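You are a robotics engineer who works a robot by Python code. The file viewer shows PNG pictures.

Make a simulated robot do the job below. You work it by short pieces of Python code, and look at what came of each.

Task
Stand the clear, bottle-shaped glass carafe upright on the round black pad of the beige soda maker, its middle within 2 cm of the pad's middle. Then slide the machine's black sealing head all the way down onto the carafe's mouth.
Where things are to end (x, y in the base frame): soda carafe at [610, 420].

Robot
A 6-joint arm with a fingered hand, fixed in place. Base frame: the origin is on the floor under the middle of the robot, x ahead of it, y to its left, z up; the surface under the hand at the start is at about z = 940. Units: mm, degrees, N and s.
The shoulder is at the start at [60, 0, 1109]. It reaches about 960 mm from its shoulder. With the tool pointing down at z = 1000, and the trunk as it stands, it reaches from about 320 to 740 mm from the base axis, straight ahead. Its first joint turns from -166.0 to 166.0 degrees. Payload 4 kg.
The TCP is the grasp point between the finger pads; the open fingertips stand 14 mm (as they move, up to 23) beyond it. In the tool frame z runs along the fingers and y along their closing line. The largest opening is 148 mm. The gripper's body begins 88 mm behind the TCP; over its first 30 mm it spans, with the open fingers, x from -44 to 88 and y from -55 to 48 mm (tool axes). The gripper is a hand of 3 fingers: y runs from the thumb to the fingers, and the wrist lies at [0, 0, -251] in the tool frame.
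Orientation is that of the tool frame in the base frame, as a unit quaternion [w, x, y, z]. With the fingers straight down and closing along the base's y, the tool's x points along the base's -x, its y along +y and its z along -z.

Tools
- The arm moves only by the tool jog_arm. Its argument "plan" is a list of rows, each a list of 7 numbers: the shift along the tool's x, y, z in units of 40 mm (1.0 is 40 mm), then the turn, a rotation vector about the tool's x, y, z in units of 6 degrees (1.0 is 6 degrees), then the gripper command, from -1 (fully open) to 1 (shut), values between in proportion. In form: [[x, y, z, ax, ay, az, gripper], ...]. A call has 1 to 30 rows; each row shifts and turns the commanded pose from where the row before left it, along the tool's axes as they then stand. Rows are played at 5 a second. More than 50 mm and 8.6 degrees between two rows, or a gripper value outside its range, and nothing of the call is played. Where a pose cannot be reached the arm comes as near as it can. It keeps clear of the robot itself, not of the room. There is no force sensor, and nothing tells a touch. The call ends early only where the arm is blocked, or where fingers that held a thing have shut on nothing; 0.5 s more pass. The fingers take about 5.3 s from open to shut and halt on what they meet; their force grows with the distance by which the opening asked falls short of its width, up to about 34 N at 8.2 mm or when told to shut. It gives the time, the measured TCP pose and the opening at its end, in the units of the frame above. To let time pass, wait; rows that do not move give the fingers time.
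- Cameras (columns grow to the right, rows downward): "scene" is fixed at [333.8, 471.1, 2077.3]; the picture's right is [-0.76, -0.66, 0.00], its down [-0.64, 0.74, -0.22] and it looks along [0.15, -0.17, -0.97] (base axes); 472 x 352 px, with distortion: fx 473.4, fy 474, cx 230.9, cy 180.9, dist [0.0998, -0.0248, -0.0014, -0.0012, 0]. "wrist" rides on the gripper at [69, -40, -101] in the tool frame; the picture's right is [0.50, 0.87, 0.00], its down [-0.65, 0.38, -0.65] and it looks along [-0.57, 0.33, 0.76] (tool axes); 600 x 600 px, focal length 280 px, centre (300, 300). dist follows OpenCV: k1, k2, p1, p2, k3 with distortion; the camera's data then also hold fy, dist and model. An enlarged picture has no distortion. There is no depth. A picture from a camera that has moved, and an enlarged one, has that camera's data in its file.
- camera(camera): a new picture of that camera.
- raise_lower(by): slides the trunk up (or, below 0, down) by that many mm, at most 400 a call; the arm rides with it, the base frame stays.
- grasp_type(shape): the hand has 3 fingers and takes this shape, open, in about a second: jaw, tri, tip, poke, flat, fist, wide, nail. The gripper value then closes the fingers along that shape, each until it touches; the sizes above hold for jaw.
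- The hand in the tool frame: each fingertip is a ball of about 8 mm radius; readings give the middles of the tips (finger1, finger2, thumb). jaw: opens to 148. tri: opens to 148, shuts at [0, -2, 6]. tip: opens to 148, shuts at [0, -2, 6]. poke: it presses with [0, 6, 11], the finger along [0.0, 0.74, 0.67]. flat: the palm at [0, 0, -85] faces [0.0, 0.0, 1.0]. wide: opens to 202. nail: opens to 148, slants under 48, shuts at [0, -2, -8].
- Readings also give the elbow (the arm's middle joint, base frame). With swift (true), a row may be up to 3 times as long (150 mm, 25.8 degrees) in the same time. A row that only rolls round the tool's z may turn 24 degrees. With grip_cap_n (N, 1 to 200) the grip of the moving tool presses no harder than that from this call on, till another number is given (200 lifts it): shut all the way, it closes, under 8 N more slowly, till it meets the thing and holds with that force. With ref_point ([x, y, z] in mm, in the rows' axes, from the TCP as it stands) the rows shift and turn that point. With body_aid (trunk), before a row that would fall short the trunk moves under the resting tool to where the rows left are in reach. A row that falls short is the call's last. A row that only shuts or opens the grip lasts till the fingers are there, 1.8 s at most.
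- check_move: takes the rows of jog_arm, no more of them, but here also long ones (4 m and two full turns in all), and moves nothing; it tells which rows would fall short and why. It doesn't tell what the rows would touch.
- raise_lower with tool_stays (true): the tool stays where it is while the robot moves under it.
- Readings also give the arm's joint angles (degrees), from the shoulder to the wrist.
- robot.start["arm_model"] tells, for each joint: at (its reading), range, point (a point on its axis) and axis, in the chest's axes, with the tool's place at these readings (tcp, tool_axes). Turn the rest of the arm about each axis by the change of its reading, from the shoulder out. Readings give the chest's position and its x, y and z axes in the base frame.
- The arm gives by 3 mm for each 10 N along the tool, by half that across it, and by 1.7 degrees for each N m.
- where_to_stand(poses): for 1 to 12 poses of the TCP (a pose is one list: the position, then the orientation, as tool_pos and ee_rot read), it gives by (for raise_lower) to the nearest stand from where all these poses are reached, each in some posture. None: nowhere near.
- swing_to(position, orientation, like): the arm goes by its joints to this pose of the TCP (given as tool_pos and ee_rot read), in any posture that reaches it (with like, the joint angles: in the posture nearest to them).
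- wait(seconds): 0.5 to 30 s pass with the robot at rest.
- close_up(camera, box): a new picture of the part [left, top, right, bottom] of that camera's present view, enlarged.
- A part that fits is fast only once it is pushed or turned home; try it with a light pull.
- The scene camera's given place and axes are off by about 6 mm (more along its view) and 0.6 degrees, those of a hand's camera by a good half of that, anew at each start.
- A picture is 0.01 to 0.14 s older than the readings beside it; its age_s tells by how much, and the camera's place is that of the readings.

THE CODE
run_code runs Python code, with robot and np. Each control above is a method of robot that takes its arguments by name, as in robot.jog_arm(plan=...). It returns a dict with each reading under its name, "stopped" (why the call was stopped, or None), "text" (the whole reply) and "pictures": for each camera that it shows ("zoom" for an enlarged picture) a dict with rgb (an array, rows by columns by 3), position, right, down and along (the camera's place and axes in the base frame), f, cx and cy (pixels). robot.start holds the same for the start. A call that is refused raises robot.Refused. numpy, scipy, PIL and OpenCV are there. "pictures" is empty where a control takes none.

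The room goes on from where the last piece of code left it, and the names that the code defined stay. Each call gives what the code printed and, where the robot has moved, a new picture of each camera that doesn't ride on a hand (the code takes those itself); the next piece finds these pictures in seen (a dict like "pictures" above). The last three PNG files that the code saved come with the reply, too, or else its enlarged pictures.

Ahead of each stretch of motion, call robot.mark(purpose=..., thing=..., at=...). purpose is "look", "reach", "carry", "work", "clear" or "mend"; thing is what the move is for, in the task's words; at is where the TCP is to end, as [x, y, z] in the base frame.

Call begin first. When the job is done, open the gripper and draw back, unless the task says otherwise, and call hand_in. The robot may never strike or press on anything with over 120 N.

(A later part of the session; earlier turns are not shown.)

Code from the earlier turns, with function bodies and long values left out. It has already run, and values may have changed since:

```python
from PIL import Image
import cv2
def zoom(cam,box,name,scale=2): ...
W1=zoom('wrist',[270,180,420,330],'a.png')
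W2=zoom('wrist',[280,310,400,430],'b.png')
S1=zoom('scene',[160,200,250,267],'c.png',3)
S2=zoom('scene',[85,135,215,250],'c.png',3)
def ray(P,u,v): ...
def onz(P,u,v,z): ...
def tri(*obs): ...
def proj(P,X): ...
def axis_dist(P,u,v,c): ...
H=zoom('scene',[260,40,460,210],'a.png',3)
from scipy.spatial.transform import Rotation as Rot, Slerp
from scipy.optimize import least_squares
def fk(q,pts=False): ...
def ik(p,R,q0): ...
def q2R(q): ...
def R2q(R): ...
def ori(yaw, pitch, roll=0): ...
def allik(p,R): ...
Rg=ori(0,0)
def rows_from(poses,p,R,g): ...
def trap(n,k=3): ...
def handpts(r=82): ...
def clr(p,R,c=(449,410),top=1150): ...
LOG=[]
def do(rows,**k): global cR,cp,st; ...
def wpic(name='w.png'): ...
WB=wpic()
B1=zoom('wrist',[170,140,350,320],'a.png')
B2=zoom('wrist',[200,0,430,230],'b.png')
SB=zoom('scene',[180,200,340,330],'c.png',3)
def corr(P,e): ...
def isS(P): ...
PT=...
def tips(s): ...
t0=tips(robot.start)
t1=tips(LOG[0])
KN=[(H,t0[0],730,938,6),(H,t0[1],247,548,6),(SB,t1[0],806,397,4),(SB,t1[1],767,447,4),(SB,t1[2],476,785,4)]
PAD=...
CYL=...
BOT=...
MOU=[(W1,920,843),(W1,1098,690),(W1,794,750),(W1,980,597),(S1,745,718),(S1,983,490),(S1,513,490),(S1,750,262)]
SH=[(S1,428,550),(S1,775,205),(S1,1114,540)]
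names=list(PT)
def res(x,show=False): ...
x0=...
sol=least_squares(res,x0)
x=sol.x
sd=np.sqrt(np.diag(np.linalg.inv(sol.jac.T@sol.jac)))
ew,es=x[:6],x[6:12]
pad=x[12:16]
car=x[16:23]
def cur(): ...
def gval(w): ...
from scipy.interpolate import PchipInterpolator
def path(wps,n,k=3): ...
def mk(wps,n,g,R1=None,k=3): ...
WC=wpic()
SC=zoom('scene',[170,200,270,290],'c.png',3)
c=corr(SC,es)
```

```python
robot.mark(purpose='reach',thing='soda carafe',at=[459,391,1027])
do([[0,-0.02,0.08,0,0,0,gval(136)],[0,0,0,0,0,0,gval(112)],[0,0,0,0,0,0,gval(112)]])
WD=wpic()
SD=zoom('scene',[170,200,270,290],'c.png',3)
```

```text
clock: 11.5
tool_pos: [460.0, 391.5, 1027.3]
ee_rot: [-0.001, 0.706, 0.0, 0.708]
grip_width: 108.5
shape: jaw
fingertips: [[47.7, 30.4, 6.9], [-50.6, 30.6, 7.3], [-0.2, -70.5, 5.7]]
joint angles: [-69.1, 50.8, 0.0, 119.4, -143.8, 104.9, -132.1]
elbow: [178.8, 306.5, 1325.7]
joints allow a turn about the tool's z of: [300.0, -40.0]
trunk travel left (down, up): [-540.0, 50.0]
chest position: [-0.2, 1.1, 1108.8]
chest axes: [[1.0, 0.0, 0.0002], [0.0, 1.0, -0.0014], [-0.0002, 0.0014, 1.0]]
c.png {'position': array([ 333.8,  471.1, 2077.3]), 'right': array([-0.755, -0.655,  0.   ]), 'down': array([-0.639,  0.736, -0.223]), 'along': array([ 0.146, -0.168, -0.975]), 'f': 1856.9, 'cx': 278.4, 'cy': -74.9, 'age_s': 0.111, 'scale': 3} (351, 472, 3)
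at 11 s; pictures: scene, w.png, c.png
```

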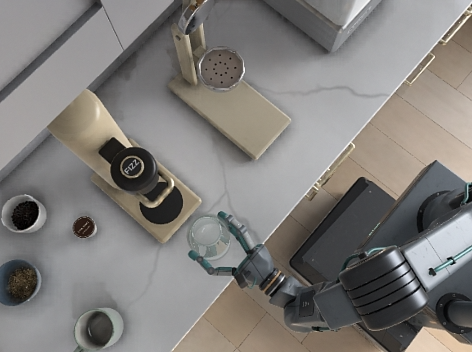

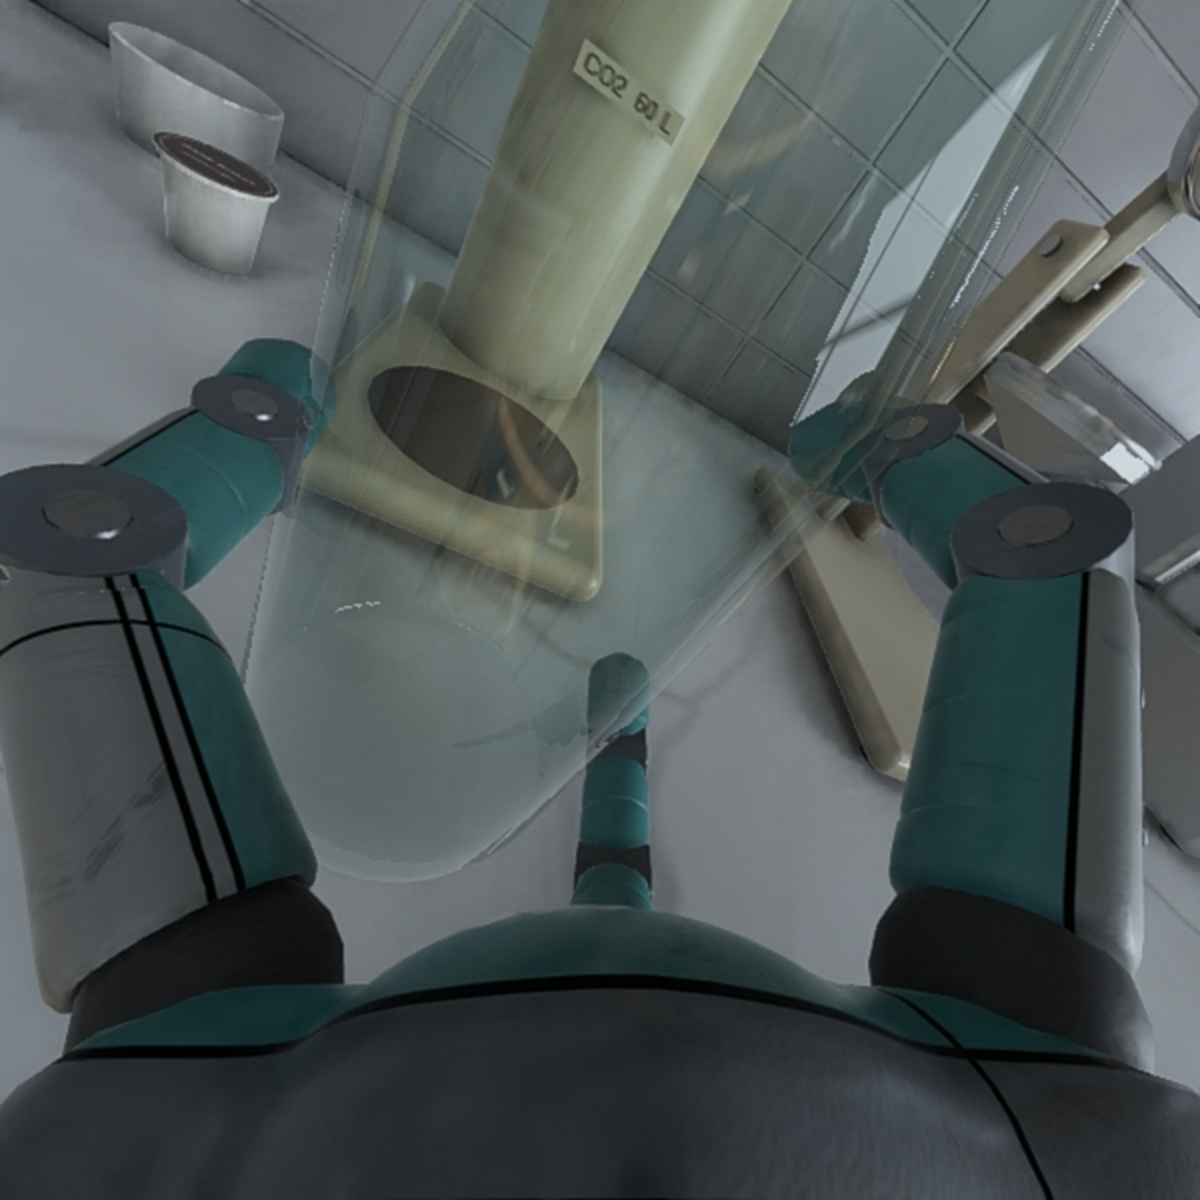

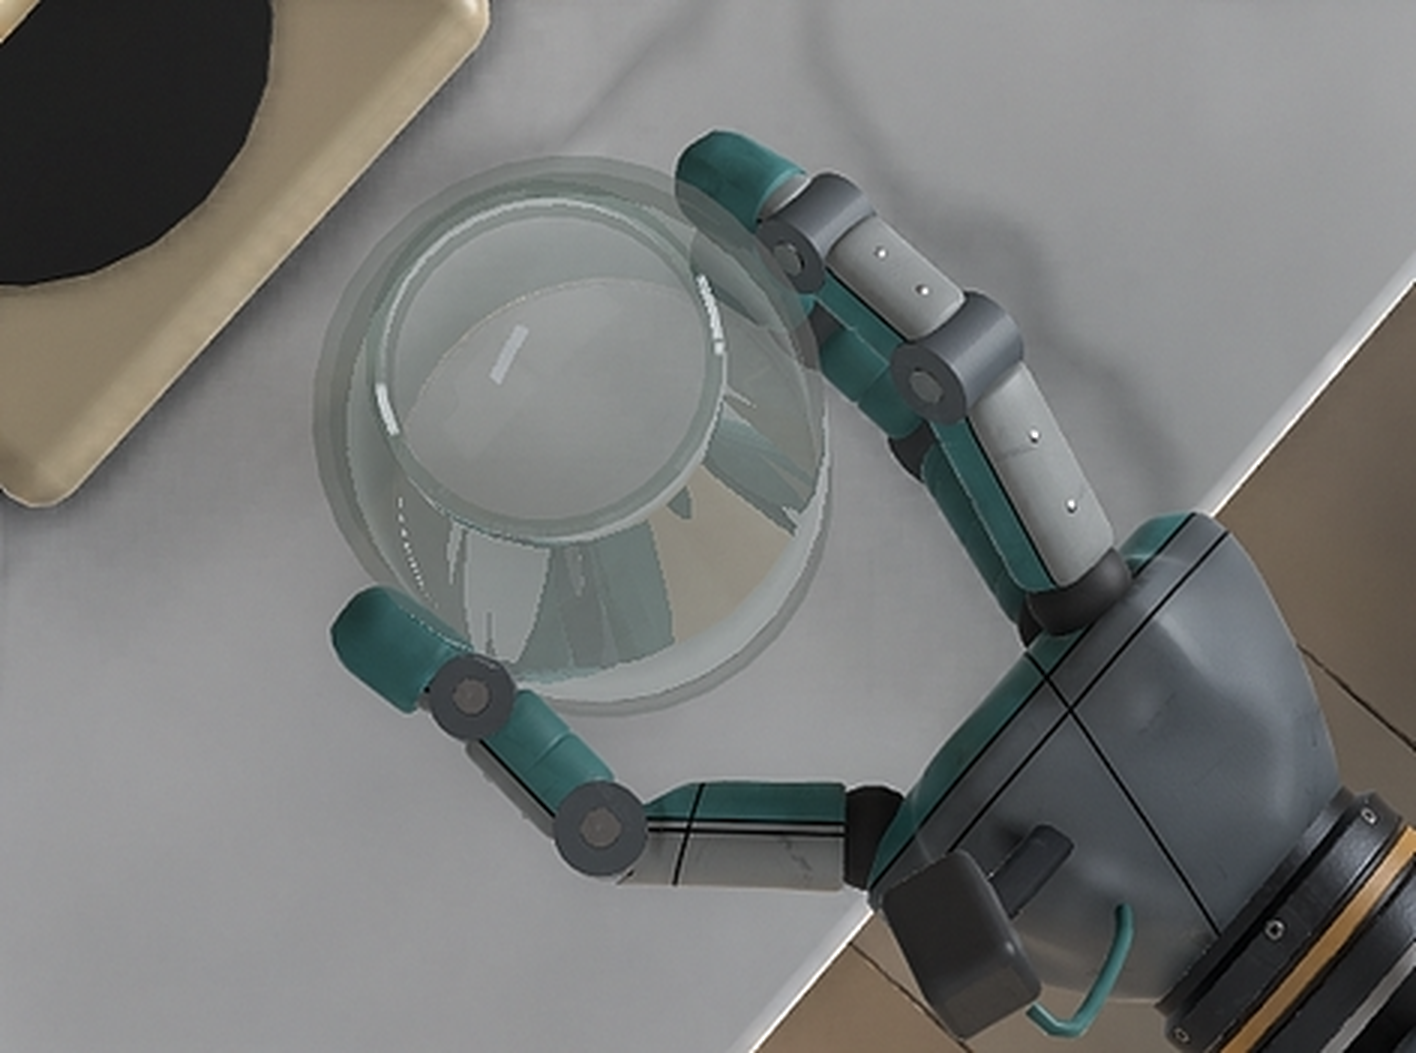

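```python
G=gval(97)
do([[0,0,0,0,0,0,G]])
WD=wpic()
SD=zoom('scene',[170,200,270,290],'c.png',3)
```

```text
clock: 13.3
tool_pos: [459.8, 391.6, 1027.4]
ee_rot: [0.0, 0.706, 0.0, 0.708]
grip_width: 100.8
shape: jaw
fingertips: [[46.1, 32.4, 6.7], [-47.0, 30.8, 5.7], [0.6, -67.6, 5.0]]
joint angles: [-69.1, 50.7, 0.0, 119.5, -143.8, 105.0, -132.1]
elbow: [178.8, 306.5, 1325.7]
joints allow a turn about the tool's z of: [300.0, -40.0]
trunk travel left (down, up): [-540.0, 50.0]
chest position: [0.1, 1.3, 1108.7]
chest axes: [[1.0, 0.0, -0.0001], [0.0, 1.0, -0.0016], [0.0001, 0.0016, 1.0]]
c.png {'position': array([ 333.8,  471.1, 2077.3]), 'right': array([-0.755, -0.655,  0.   ]), 'down': array([-0.639,  0.736, -0.223]), 'along': array([ 0.146, -0.168, -0.975]), 'f': 1856.9, 'cx': 278.4, 'cy': -74.9, 'age_s': 0.126, 'scale': 3} (351, 472, 3)
at 13 s; pictures: scene, w.png, c.png
```

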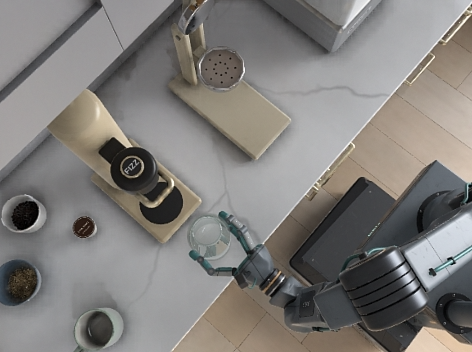

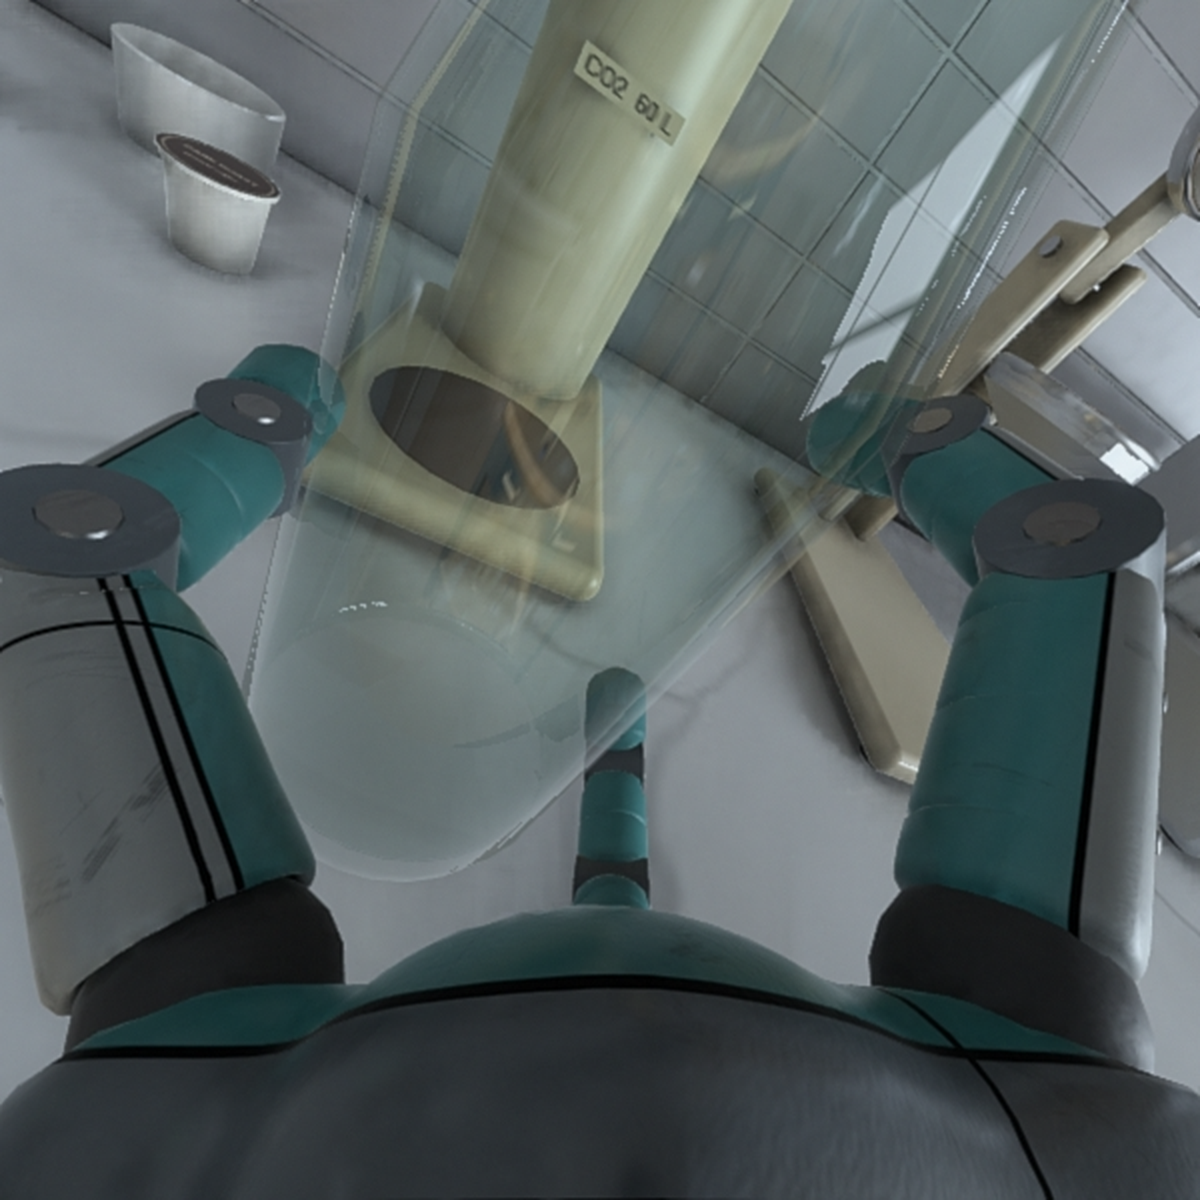

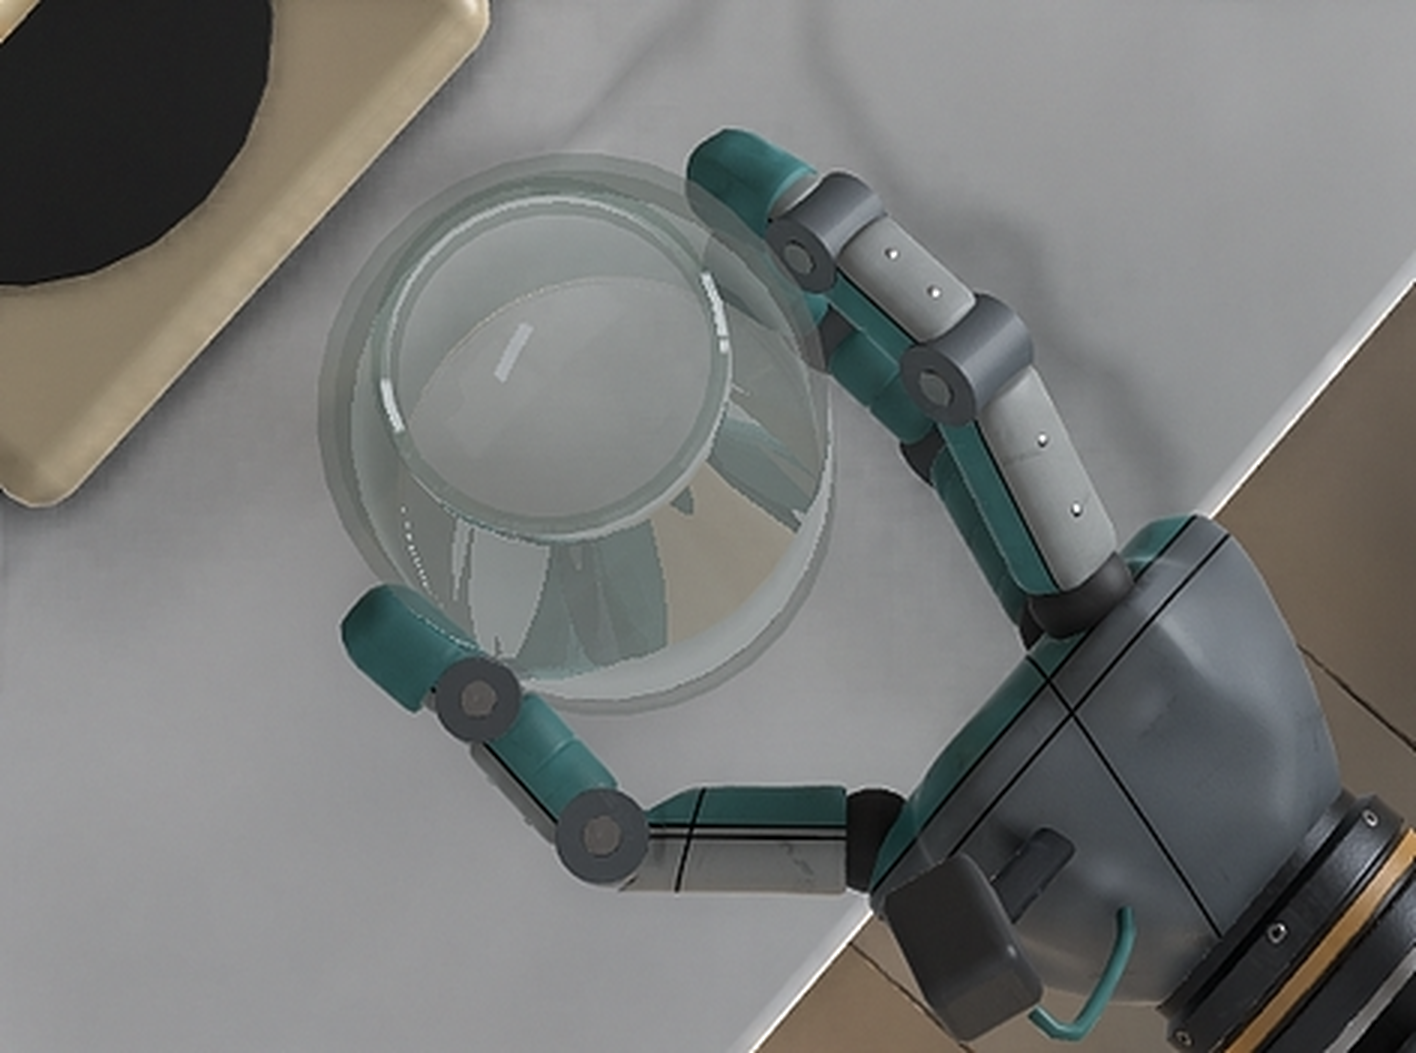

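```python
pg=cur()[0]
robot.mark(purpose='carry',thing='soda carafe',at=[464,392,1063])
G=gval(88)
do([[0,0,0,0,0,0,G]]+mk([pg+[0.5,0,18],pg+[4,0.5,36]],6,G,None,2))
WE=wpic()
SE=zoom('scene',[170,200,270,290],'c.png',3)
```

```text
clock: 15.1
tool_pos: [462.3, 391.8, 1063.8]
ee_rot: [0.001, 0.706, 0.002, 0.708]
grip_width: 92.6
shape: jaw
fingertips: [[42.1, 29.2, 5.6], [-42.0, 28.0, 6.3], [0.1, -68.9, 3.5]]
joint angles: [-68.7, 45.5, 0.0, 120.4, -142.9, 102.6, -135.3]
elbow: [169.8, 285.0, 1356.9]
joints allow a turn about the tool's z of: [300.0, -30.0]
trunk travel left (down, up): [-540.0, 50.0]
chest position: [0.1, 1.3, 1108.7]
chest axes: [[1.0, 0.0, -0.0001], [0.0, 1.0, -0.0015], [0.0001, 0.0015, 1.0]]
c.png {'position': array([ 333.8,  471.1, 2077.3]), 'right': array([-0.755, -0.655,  0.   ]), 'down': array([-0.639,  0.736, -0.223]), 'along': array([ 0.146, -0.168, -0.975]), 'f': 1856.9, 'cx': 278.4, 'cy': -74.9, 'age_s': 0.124, 'scale': 3} (351, 472, 3)
at 15 s; pictures: scene, w.png, c.png
```

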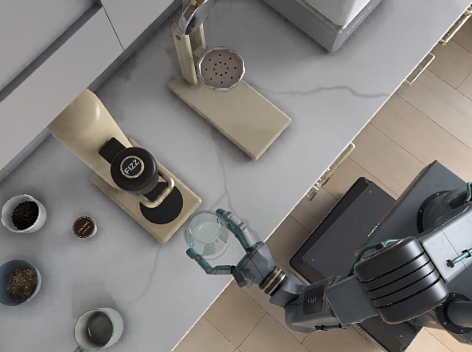

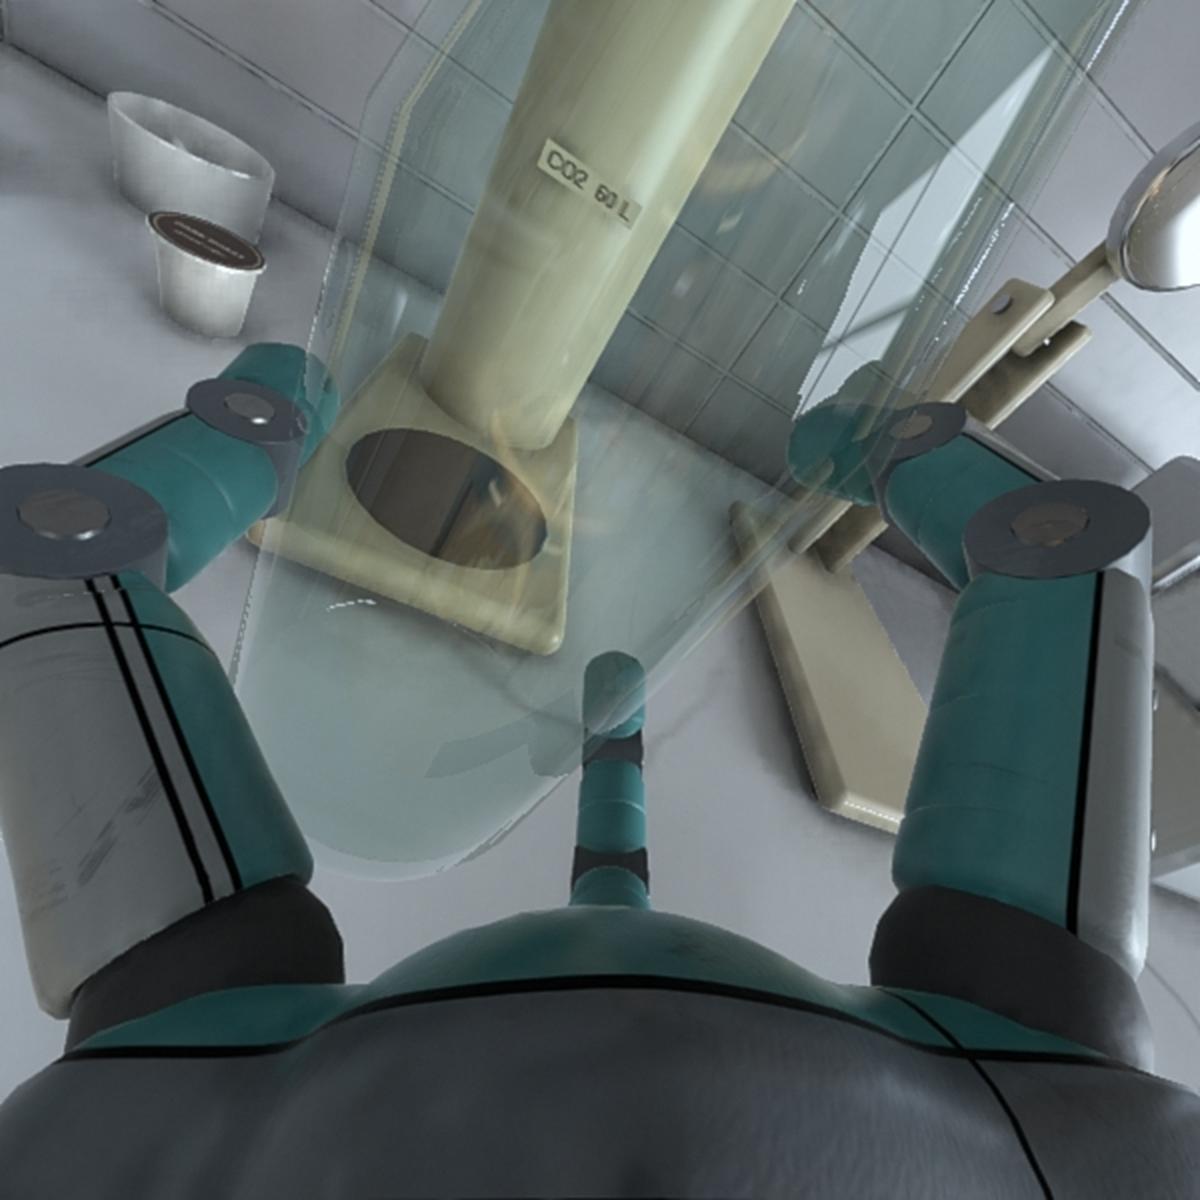

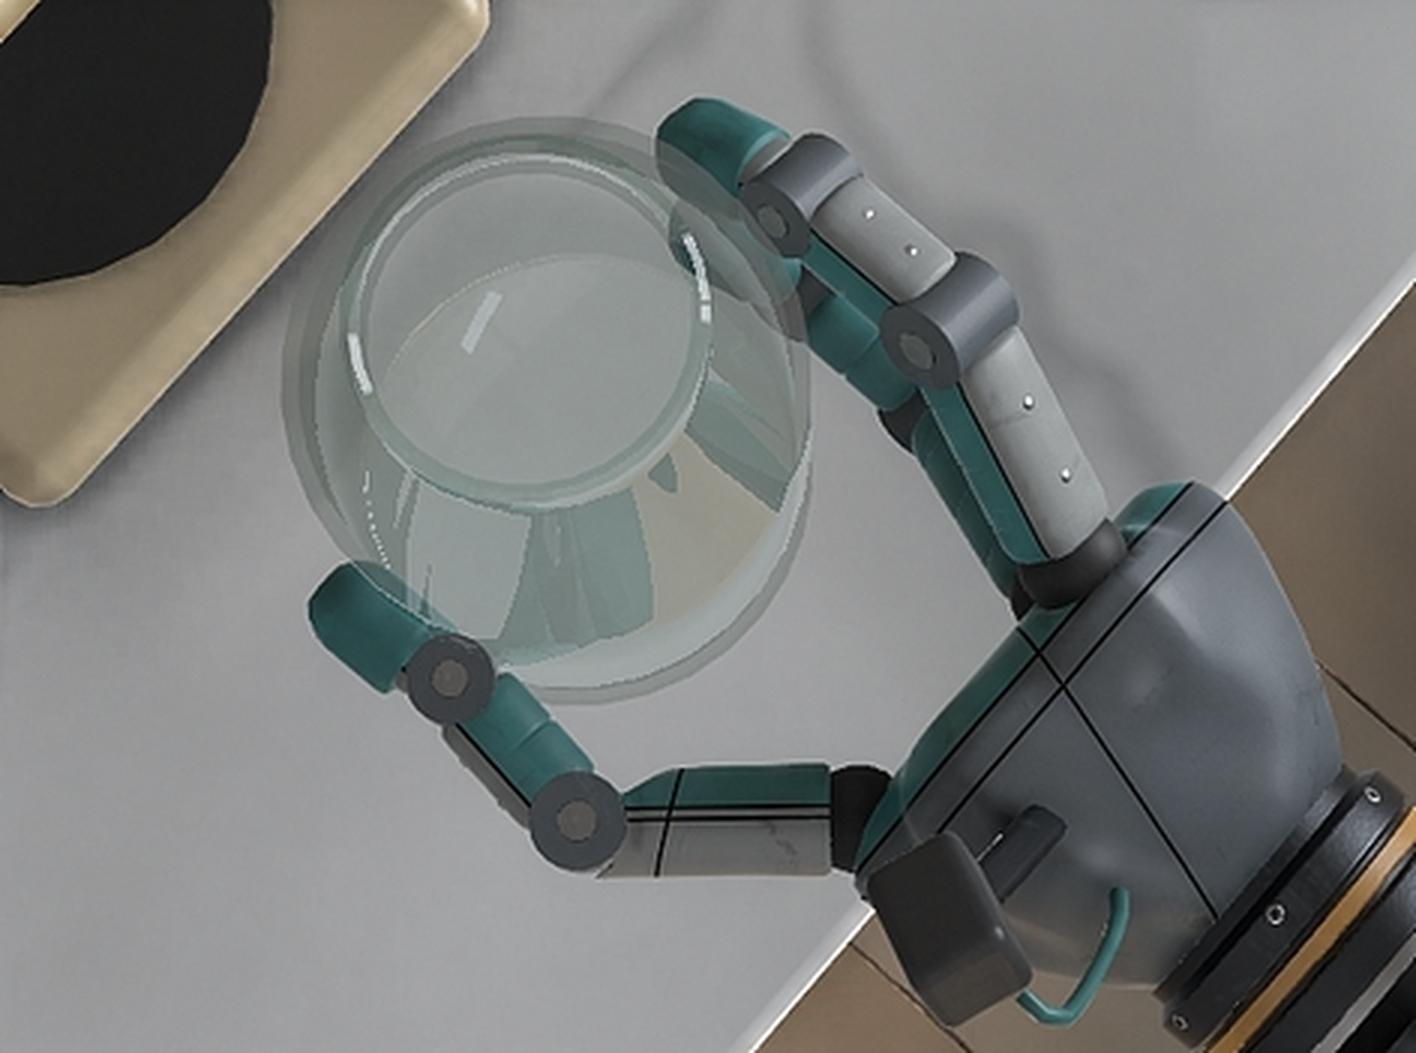

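```python
def overlay(P,circles,name):
    s=P['scale'];im=np.array(Image.fromarray(P['rgb']).resize((P['rgb'].shape[1]*s,P['rgb'].shape[0]*s),Image.LANCZOS))
    c=corr(P,es if isS(P) else ew)
    for cx,cy,cz,r in circles:
        a=np.linspace(0,2*np.pi,48,endpoint=False)
        for u,v in proj(c,np.c_[cx+r*np.cos(a),cy+r*np.sin(a),a*0+cz]):
            if abs(u)<5000 and abs(v)<5000: cv2.circle(im,(int(round(u)),int(round(v))),2,(255,0,0),-1)
    Image.fromarray(im).save(name)
c=corr(SE,es)
print(onz(c,530,333,1186),onz(c,545,381,1117))
cc=onz(c,545,381,1117)[:2]
cs=[(*cc,979.5,45.3),(*cc,1117,45.3),(*cc,1187,29),tuple(pad)]
overlay(SE,cs,'a.png');overlay(WE,cs,'b.png')
Image.fromarray(W2['rgb'][130:260,250:380]).resize((780,780),Image.LANCZOS).save('c.png')
```

```text
[ 460.716  410.598 1186.   ] [ 462.806  410.864 1117.   ]
at 15 s; pictures: a.png, b.png, c.png
```

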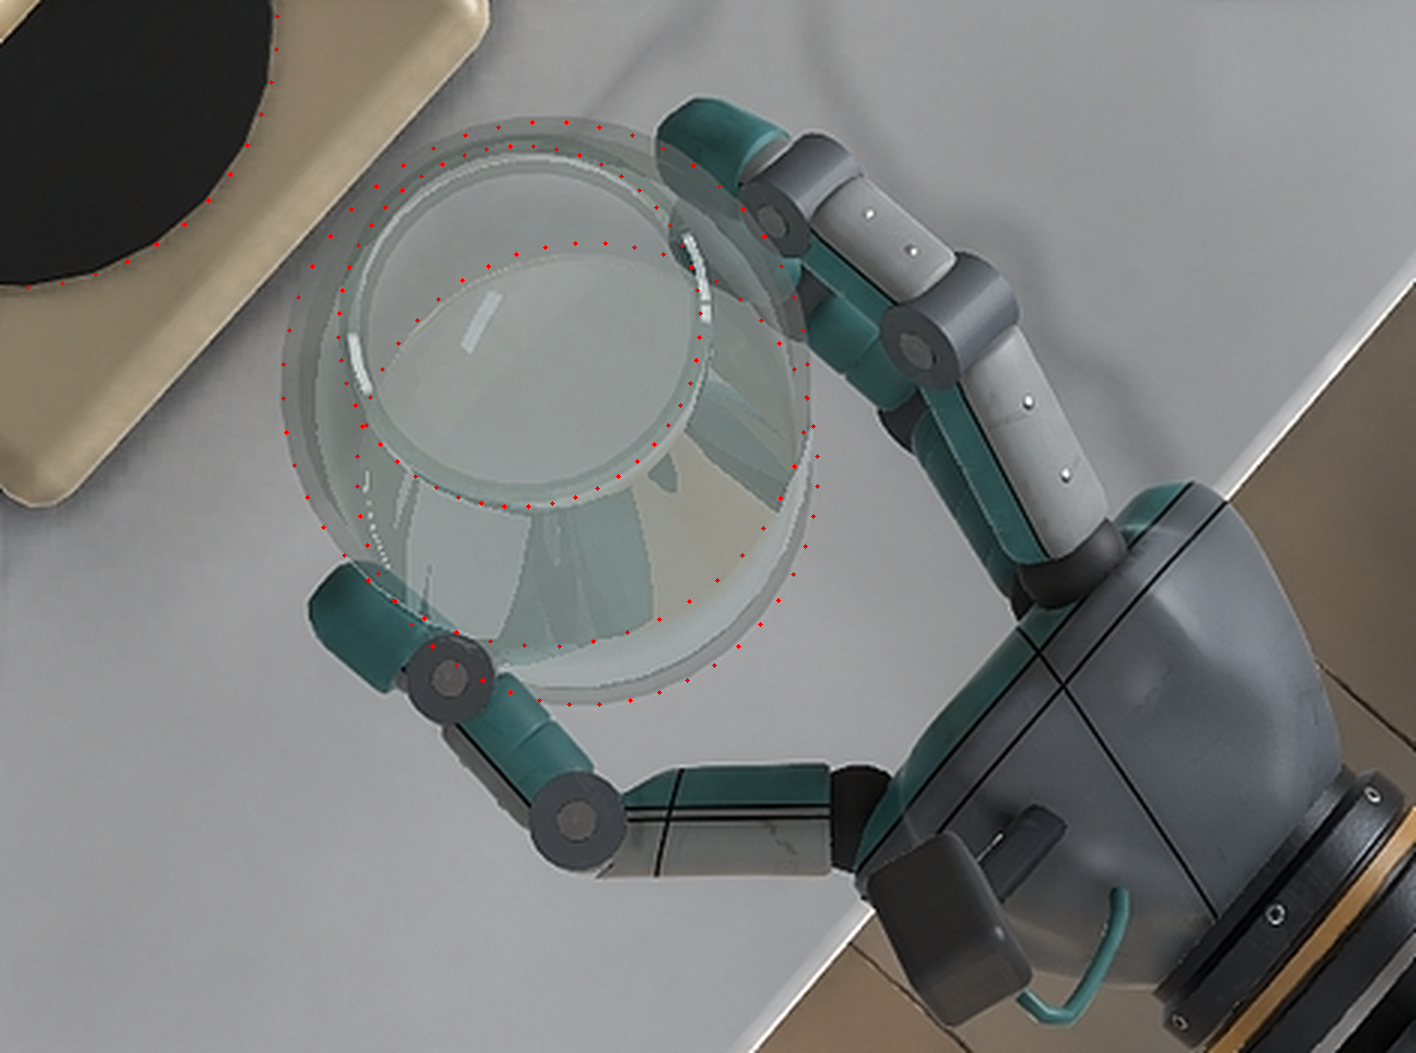

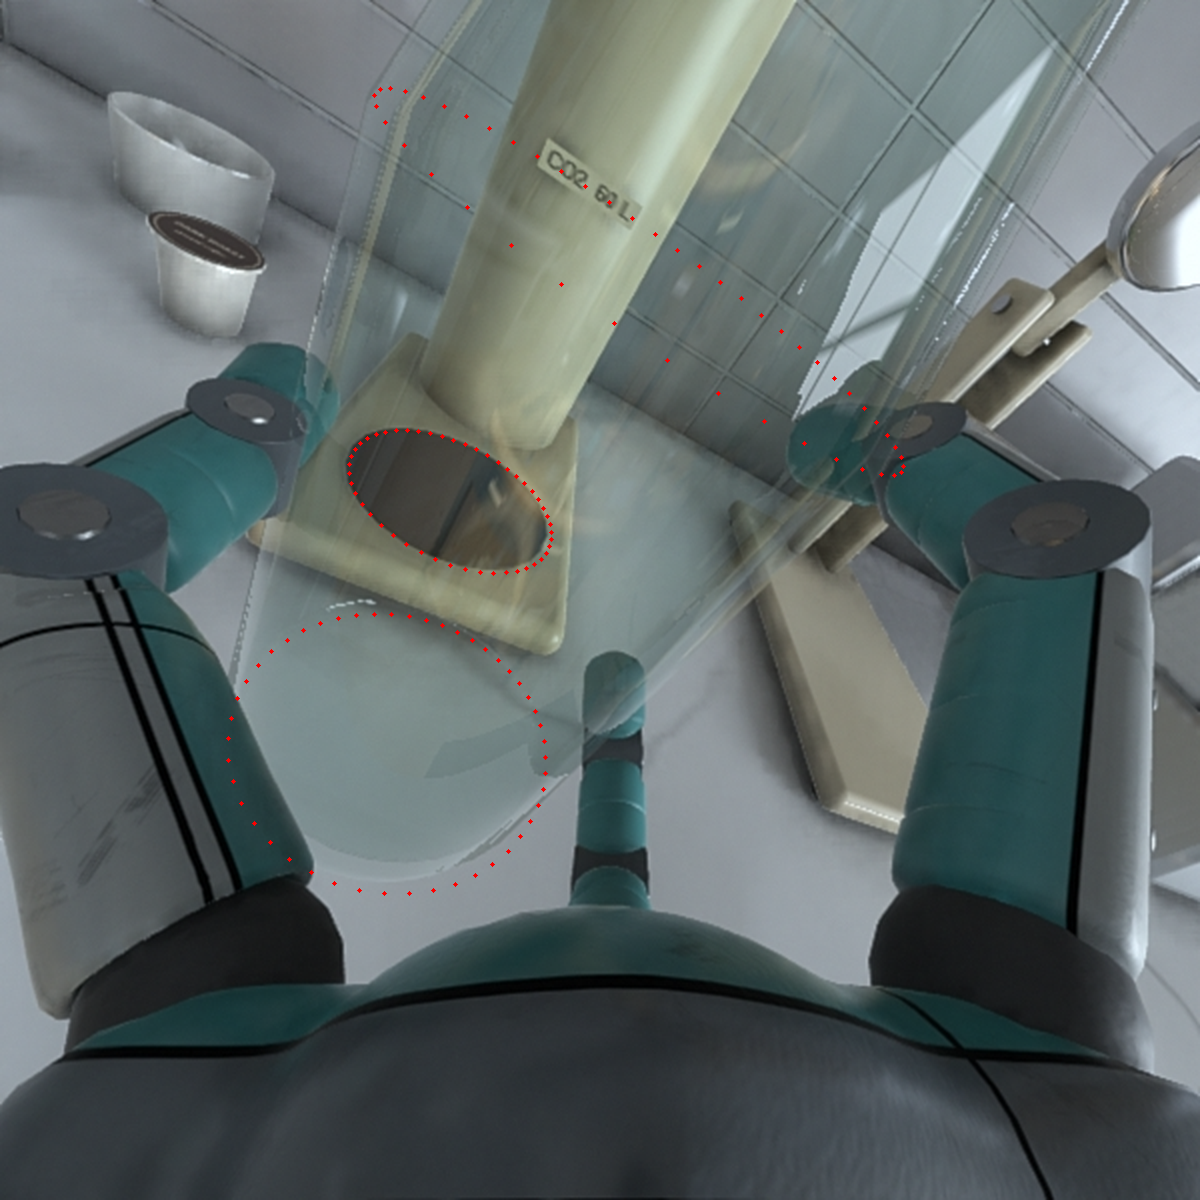

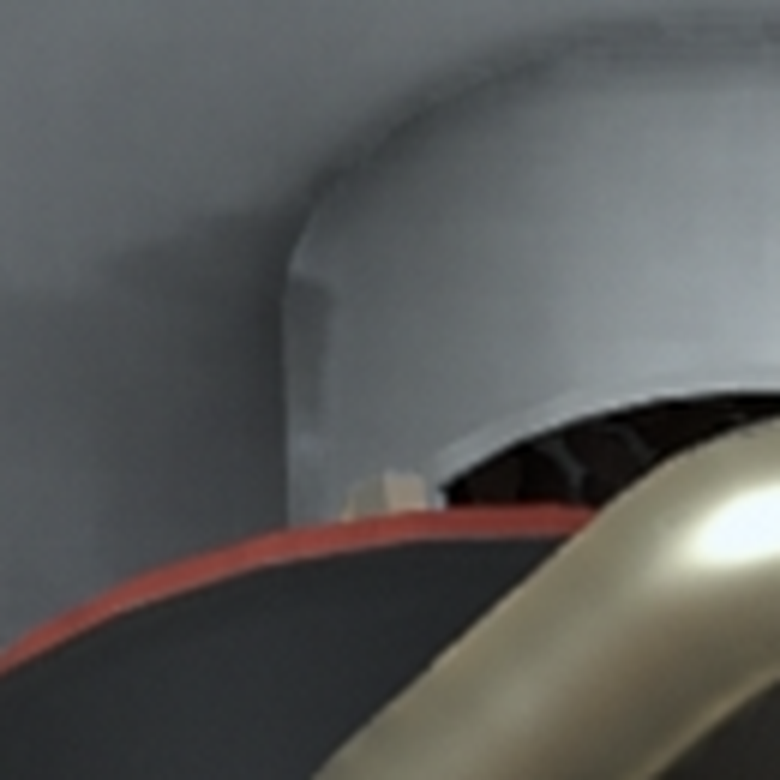

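```python
p=cur()[0];tgt=p+[147,9.3,-10]
robot.mark(purpose='carry',thing='soda carafe',at=[float(tgt[0]),float(tgt[1]),1049])
rows=mk([p+[70,6,0],p+[130,9,-2.5],tgt],14,G,Rg,4)
print(robot.check_move(plan=rows)['text'])
do(rows)
WF=wpic()
SF=zoom('scene',[100,140,230,260],'c.png',3)
cc2=cc+cur()[0][:2]-p[:2];dz=cur()[0][2]-p[2]
overlay(WF,[(*cc2,979.5+dz,45.3),tuple(pad)],'w.png')
F1=zoom('wrist',[90,270,320,500],'a.png')
```

```text
every row is in reach
fingertips at the last pose, as now bent (base frame): [[617.0, 372.0, 1095.0], [617.0, 373.0, 1011.0], [615.0, 470.0, 1054.0]]
clock: 18.5
tool_pos: [610.4, 401.7, 1054.7]
ee_rot: [-0.002, 0.708, -0.002, 0.706]
grip_width: 92.7
shape: jaw
fingertips: [[42.1, 29.2, 5.6], [-42.0, 28.0, 6.3], [0.1, -68.9, 3.5]]
joint angles: [-53.2, 52.1, 0.0, 102.4, -150.3, 89.3, -136.8]
elbow: [256.9, 264.5, 1321.9]
joints allow a turn about the tool's z of: [310.0, -30.0]
trunk travel left (down, up): [-540.0, 50.0]
chest position: [0.8, 0.8, 1107.3]
chest axes: [[1.0, 0.0, -0.0002], [0.0, 1.0, -0.0014], [0.0002, 0.0014, 1.0]]
c.png {'position': array([ 333.8,  471.1, 2077.3]), 'right': array([-0.755, -0.655,  0.   ]), 'down': array([-0.639,  0.736, -0.223]), 'along': array([ 0.146, -0.168, -0.975]), 'f': 1387.9, 'cx': 427.6, 'cy': 119.6, 'age_s': 0.103, 'scale': 3} (351, 472, 3)
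a.png {'position': array([ 511. ,  441.9, 1122.5]), 'right': array([ 0.001, -0.869,  0.495]), 'down': array([-0.656, -0.374, -0.655]), 'along': array([ 0.754, -0.324, -0.571]), 'f': 731.1, 'cx': 547.8, 'cy': 78.3, 'age_s': 0.12, 'scale': 2} (600, 600, 3)
at 18 s; pictures: scene, c.png, w.png, a.png
```

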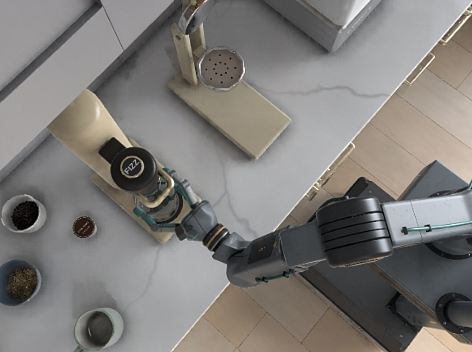

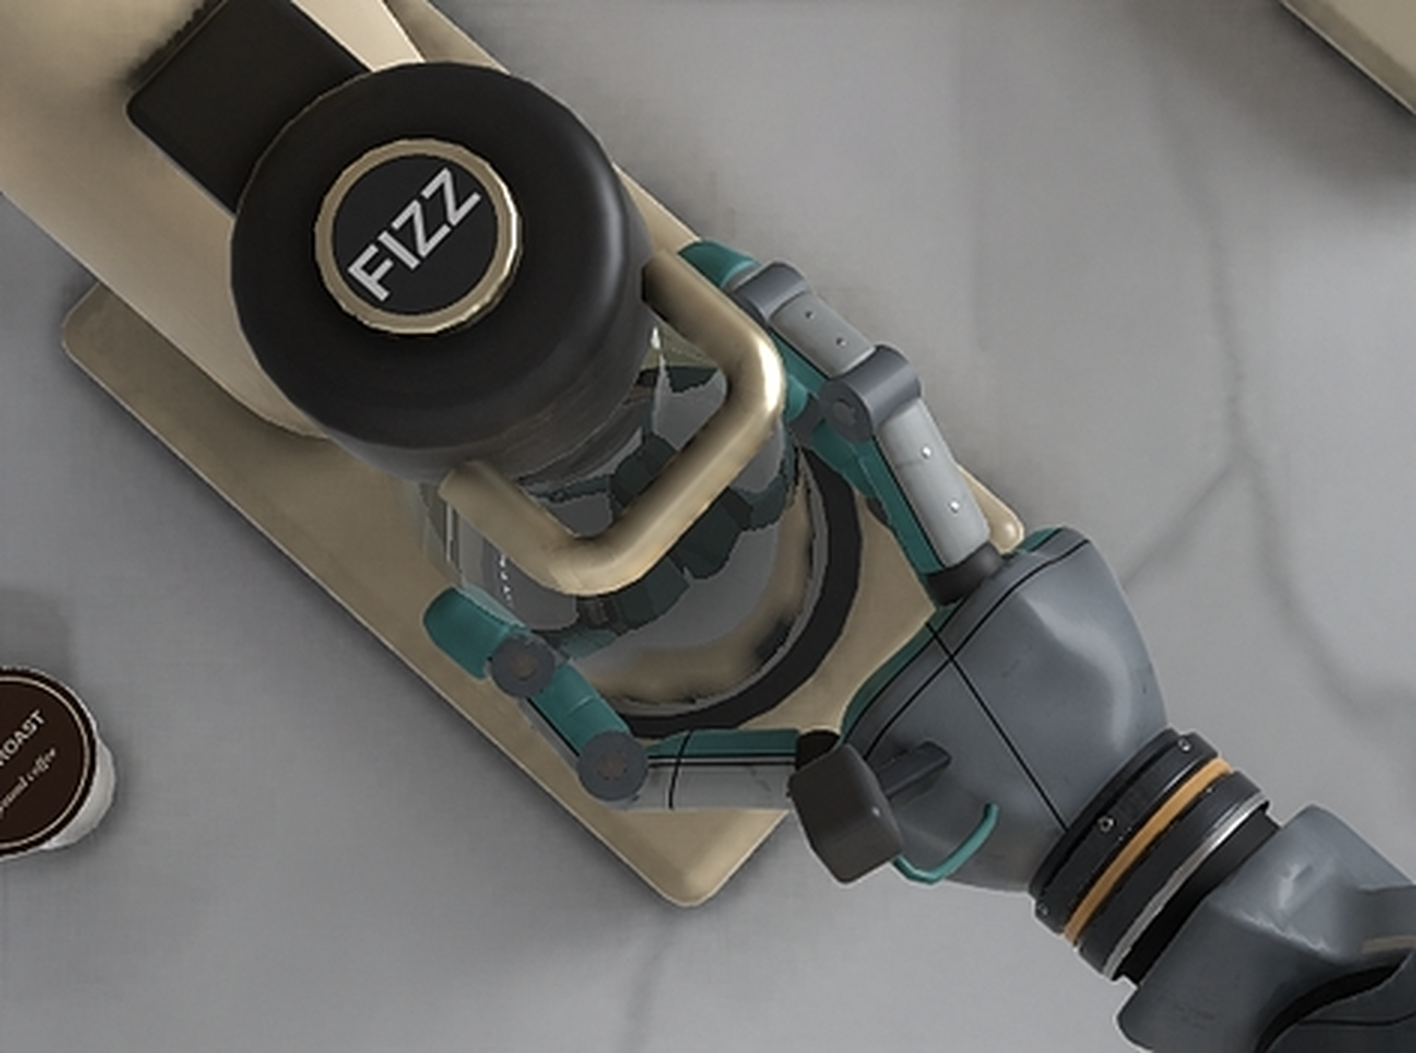

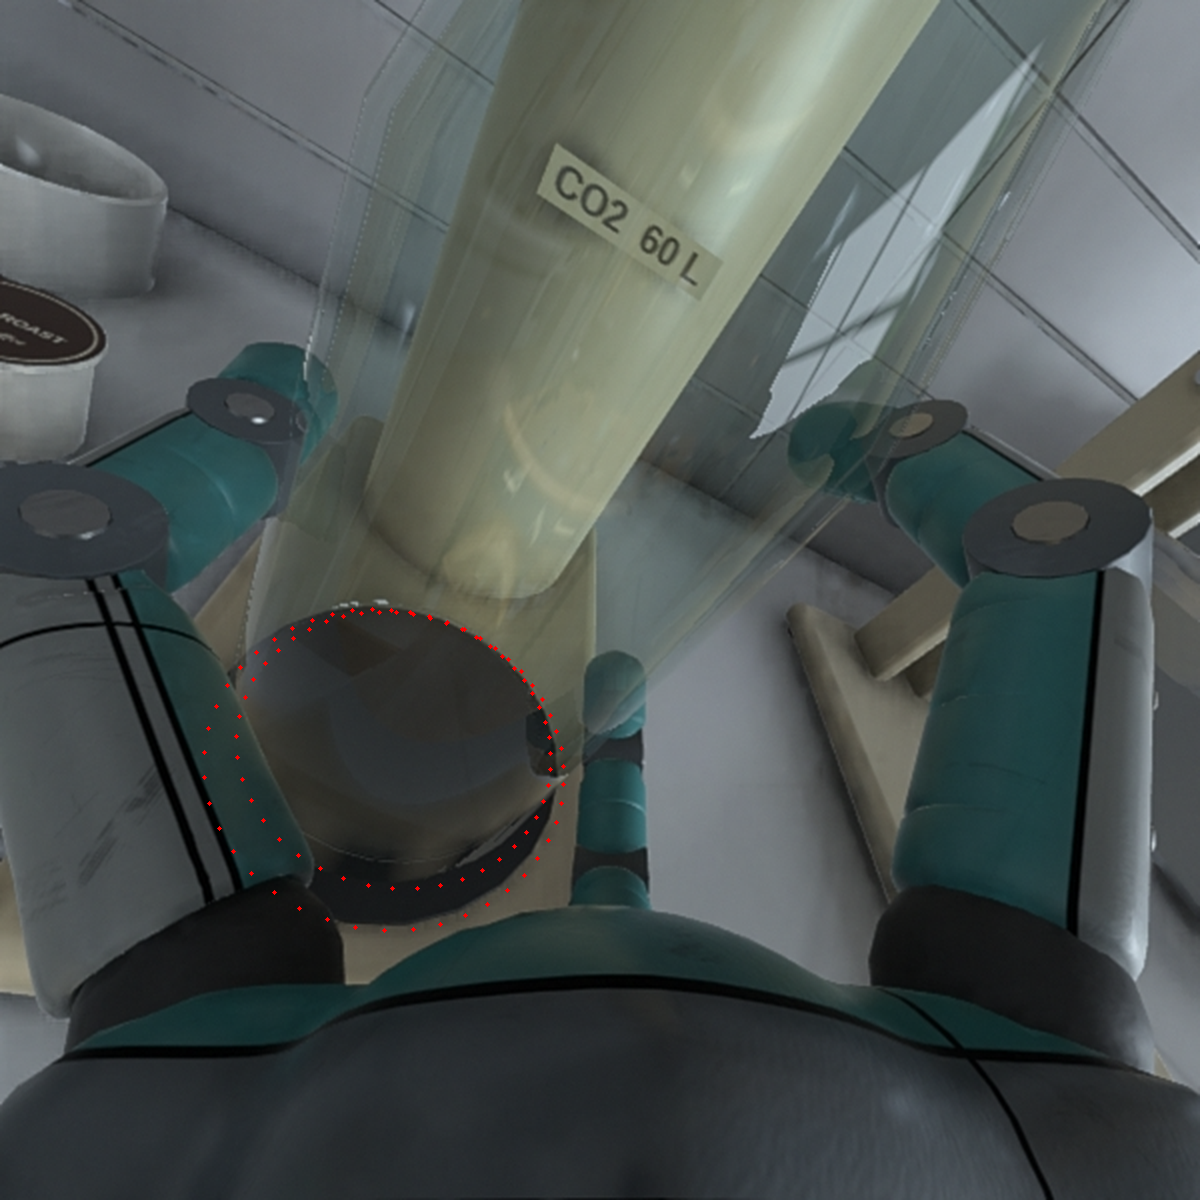

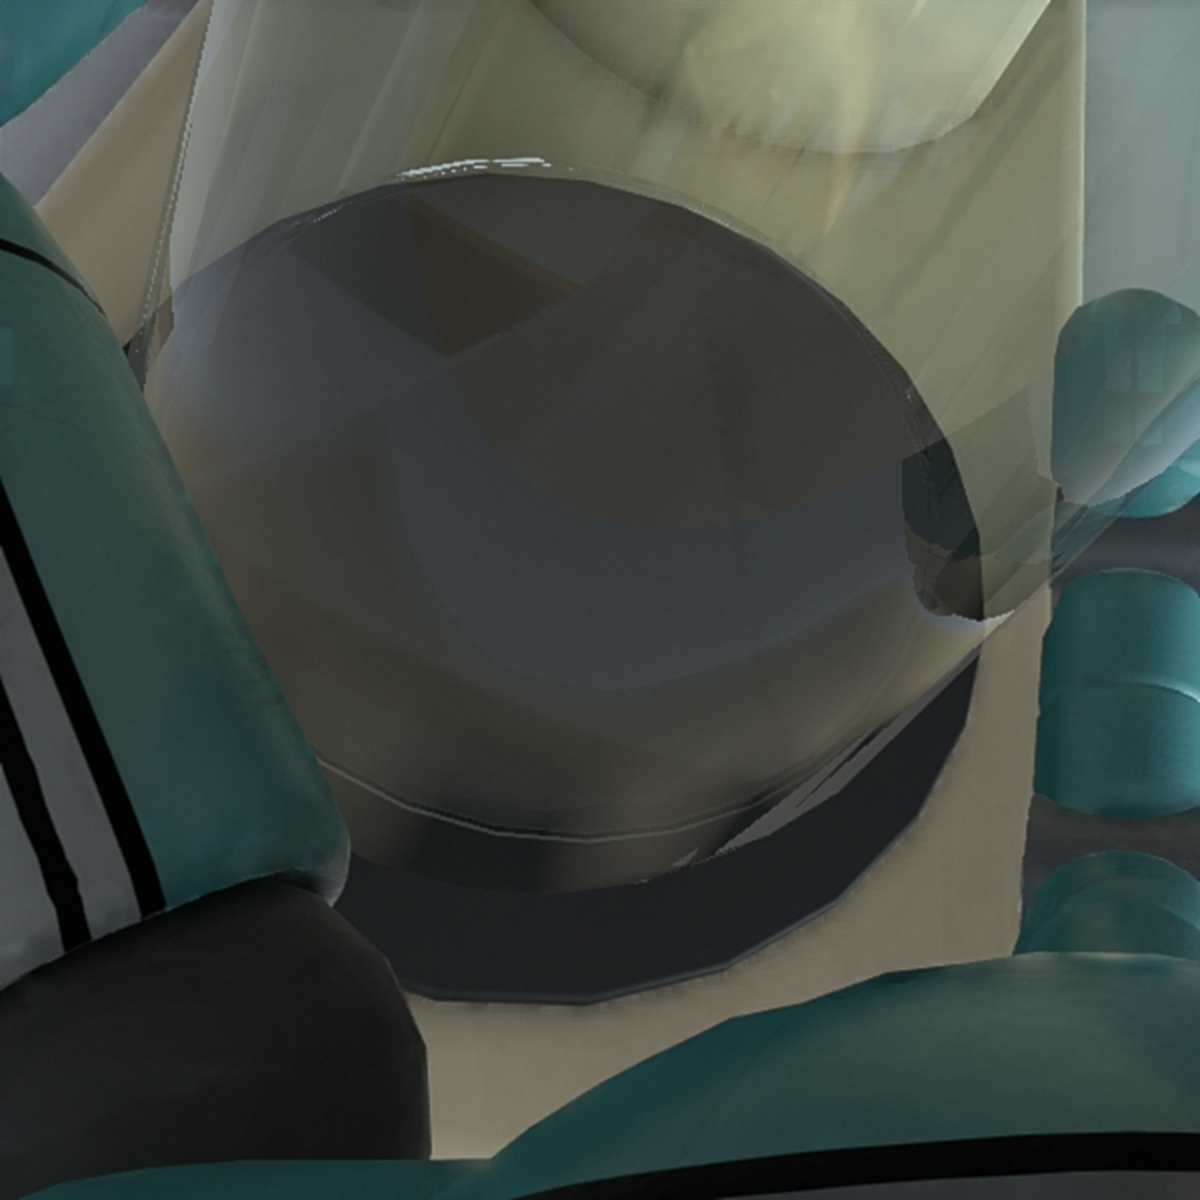

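```python
p=cur()[0]
robot.mark(purpose='carry',thing='soda carafe',at=[609,401.5,1048])
do(mk([p+[-1.2,-0.2,-6.5]],4,G,None,2))
WG=wpic('w0.png')
F2=zoom('wrist',[90,270,320,500],'a.png')
```

```text
clock: 19.9
tool_pos: [610.7, 402.9, 1050.7]
ee_rot: [-0.006, 0.707, -0.005, 0.708]
grip_width: 89.8
shape: jaw
fingertips: [[37.3, 30.7, 6.4], [-36.0, 30.5, 5.8], [0.7, -66.6, 5.1]]
joint angles: [-53.2, 52.5, 0.0, 102.5, -150.7, 89.9, -135.9]
elbow: [261.0, 265.7, 1316.7]
joints allow a turn about the tool's z of: [300.0, -30.0]
trunk travel left (down, up): [-540.0, 50.0]
chest position: [0.6, 0.7, 1107.3]
chest axes: [[1.0, 0.0, 0.0], [0.0, 1.0, -0.0013], [0.0, 0.0013, 1.0]]
a.png {'position': array([ 508.7,  440.9, 1120.2]), 'right': array([-0.001, -0.874,  0.486]), 'down': array([-0.652, -0.368, -0.663]), 'along': array([ 0.758, -0.318, -0.57 ]), 'f': 731.1, 'cx': 547.8, 'cy': 78.3, 'age_s': 0.119, 'scale': 2} (600, 600, 3)
at 20 s; pictures: scene, w0.png, a.png
```

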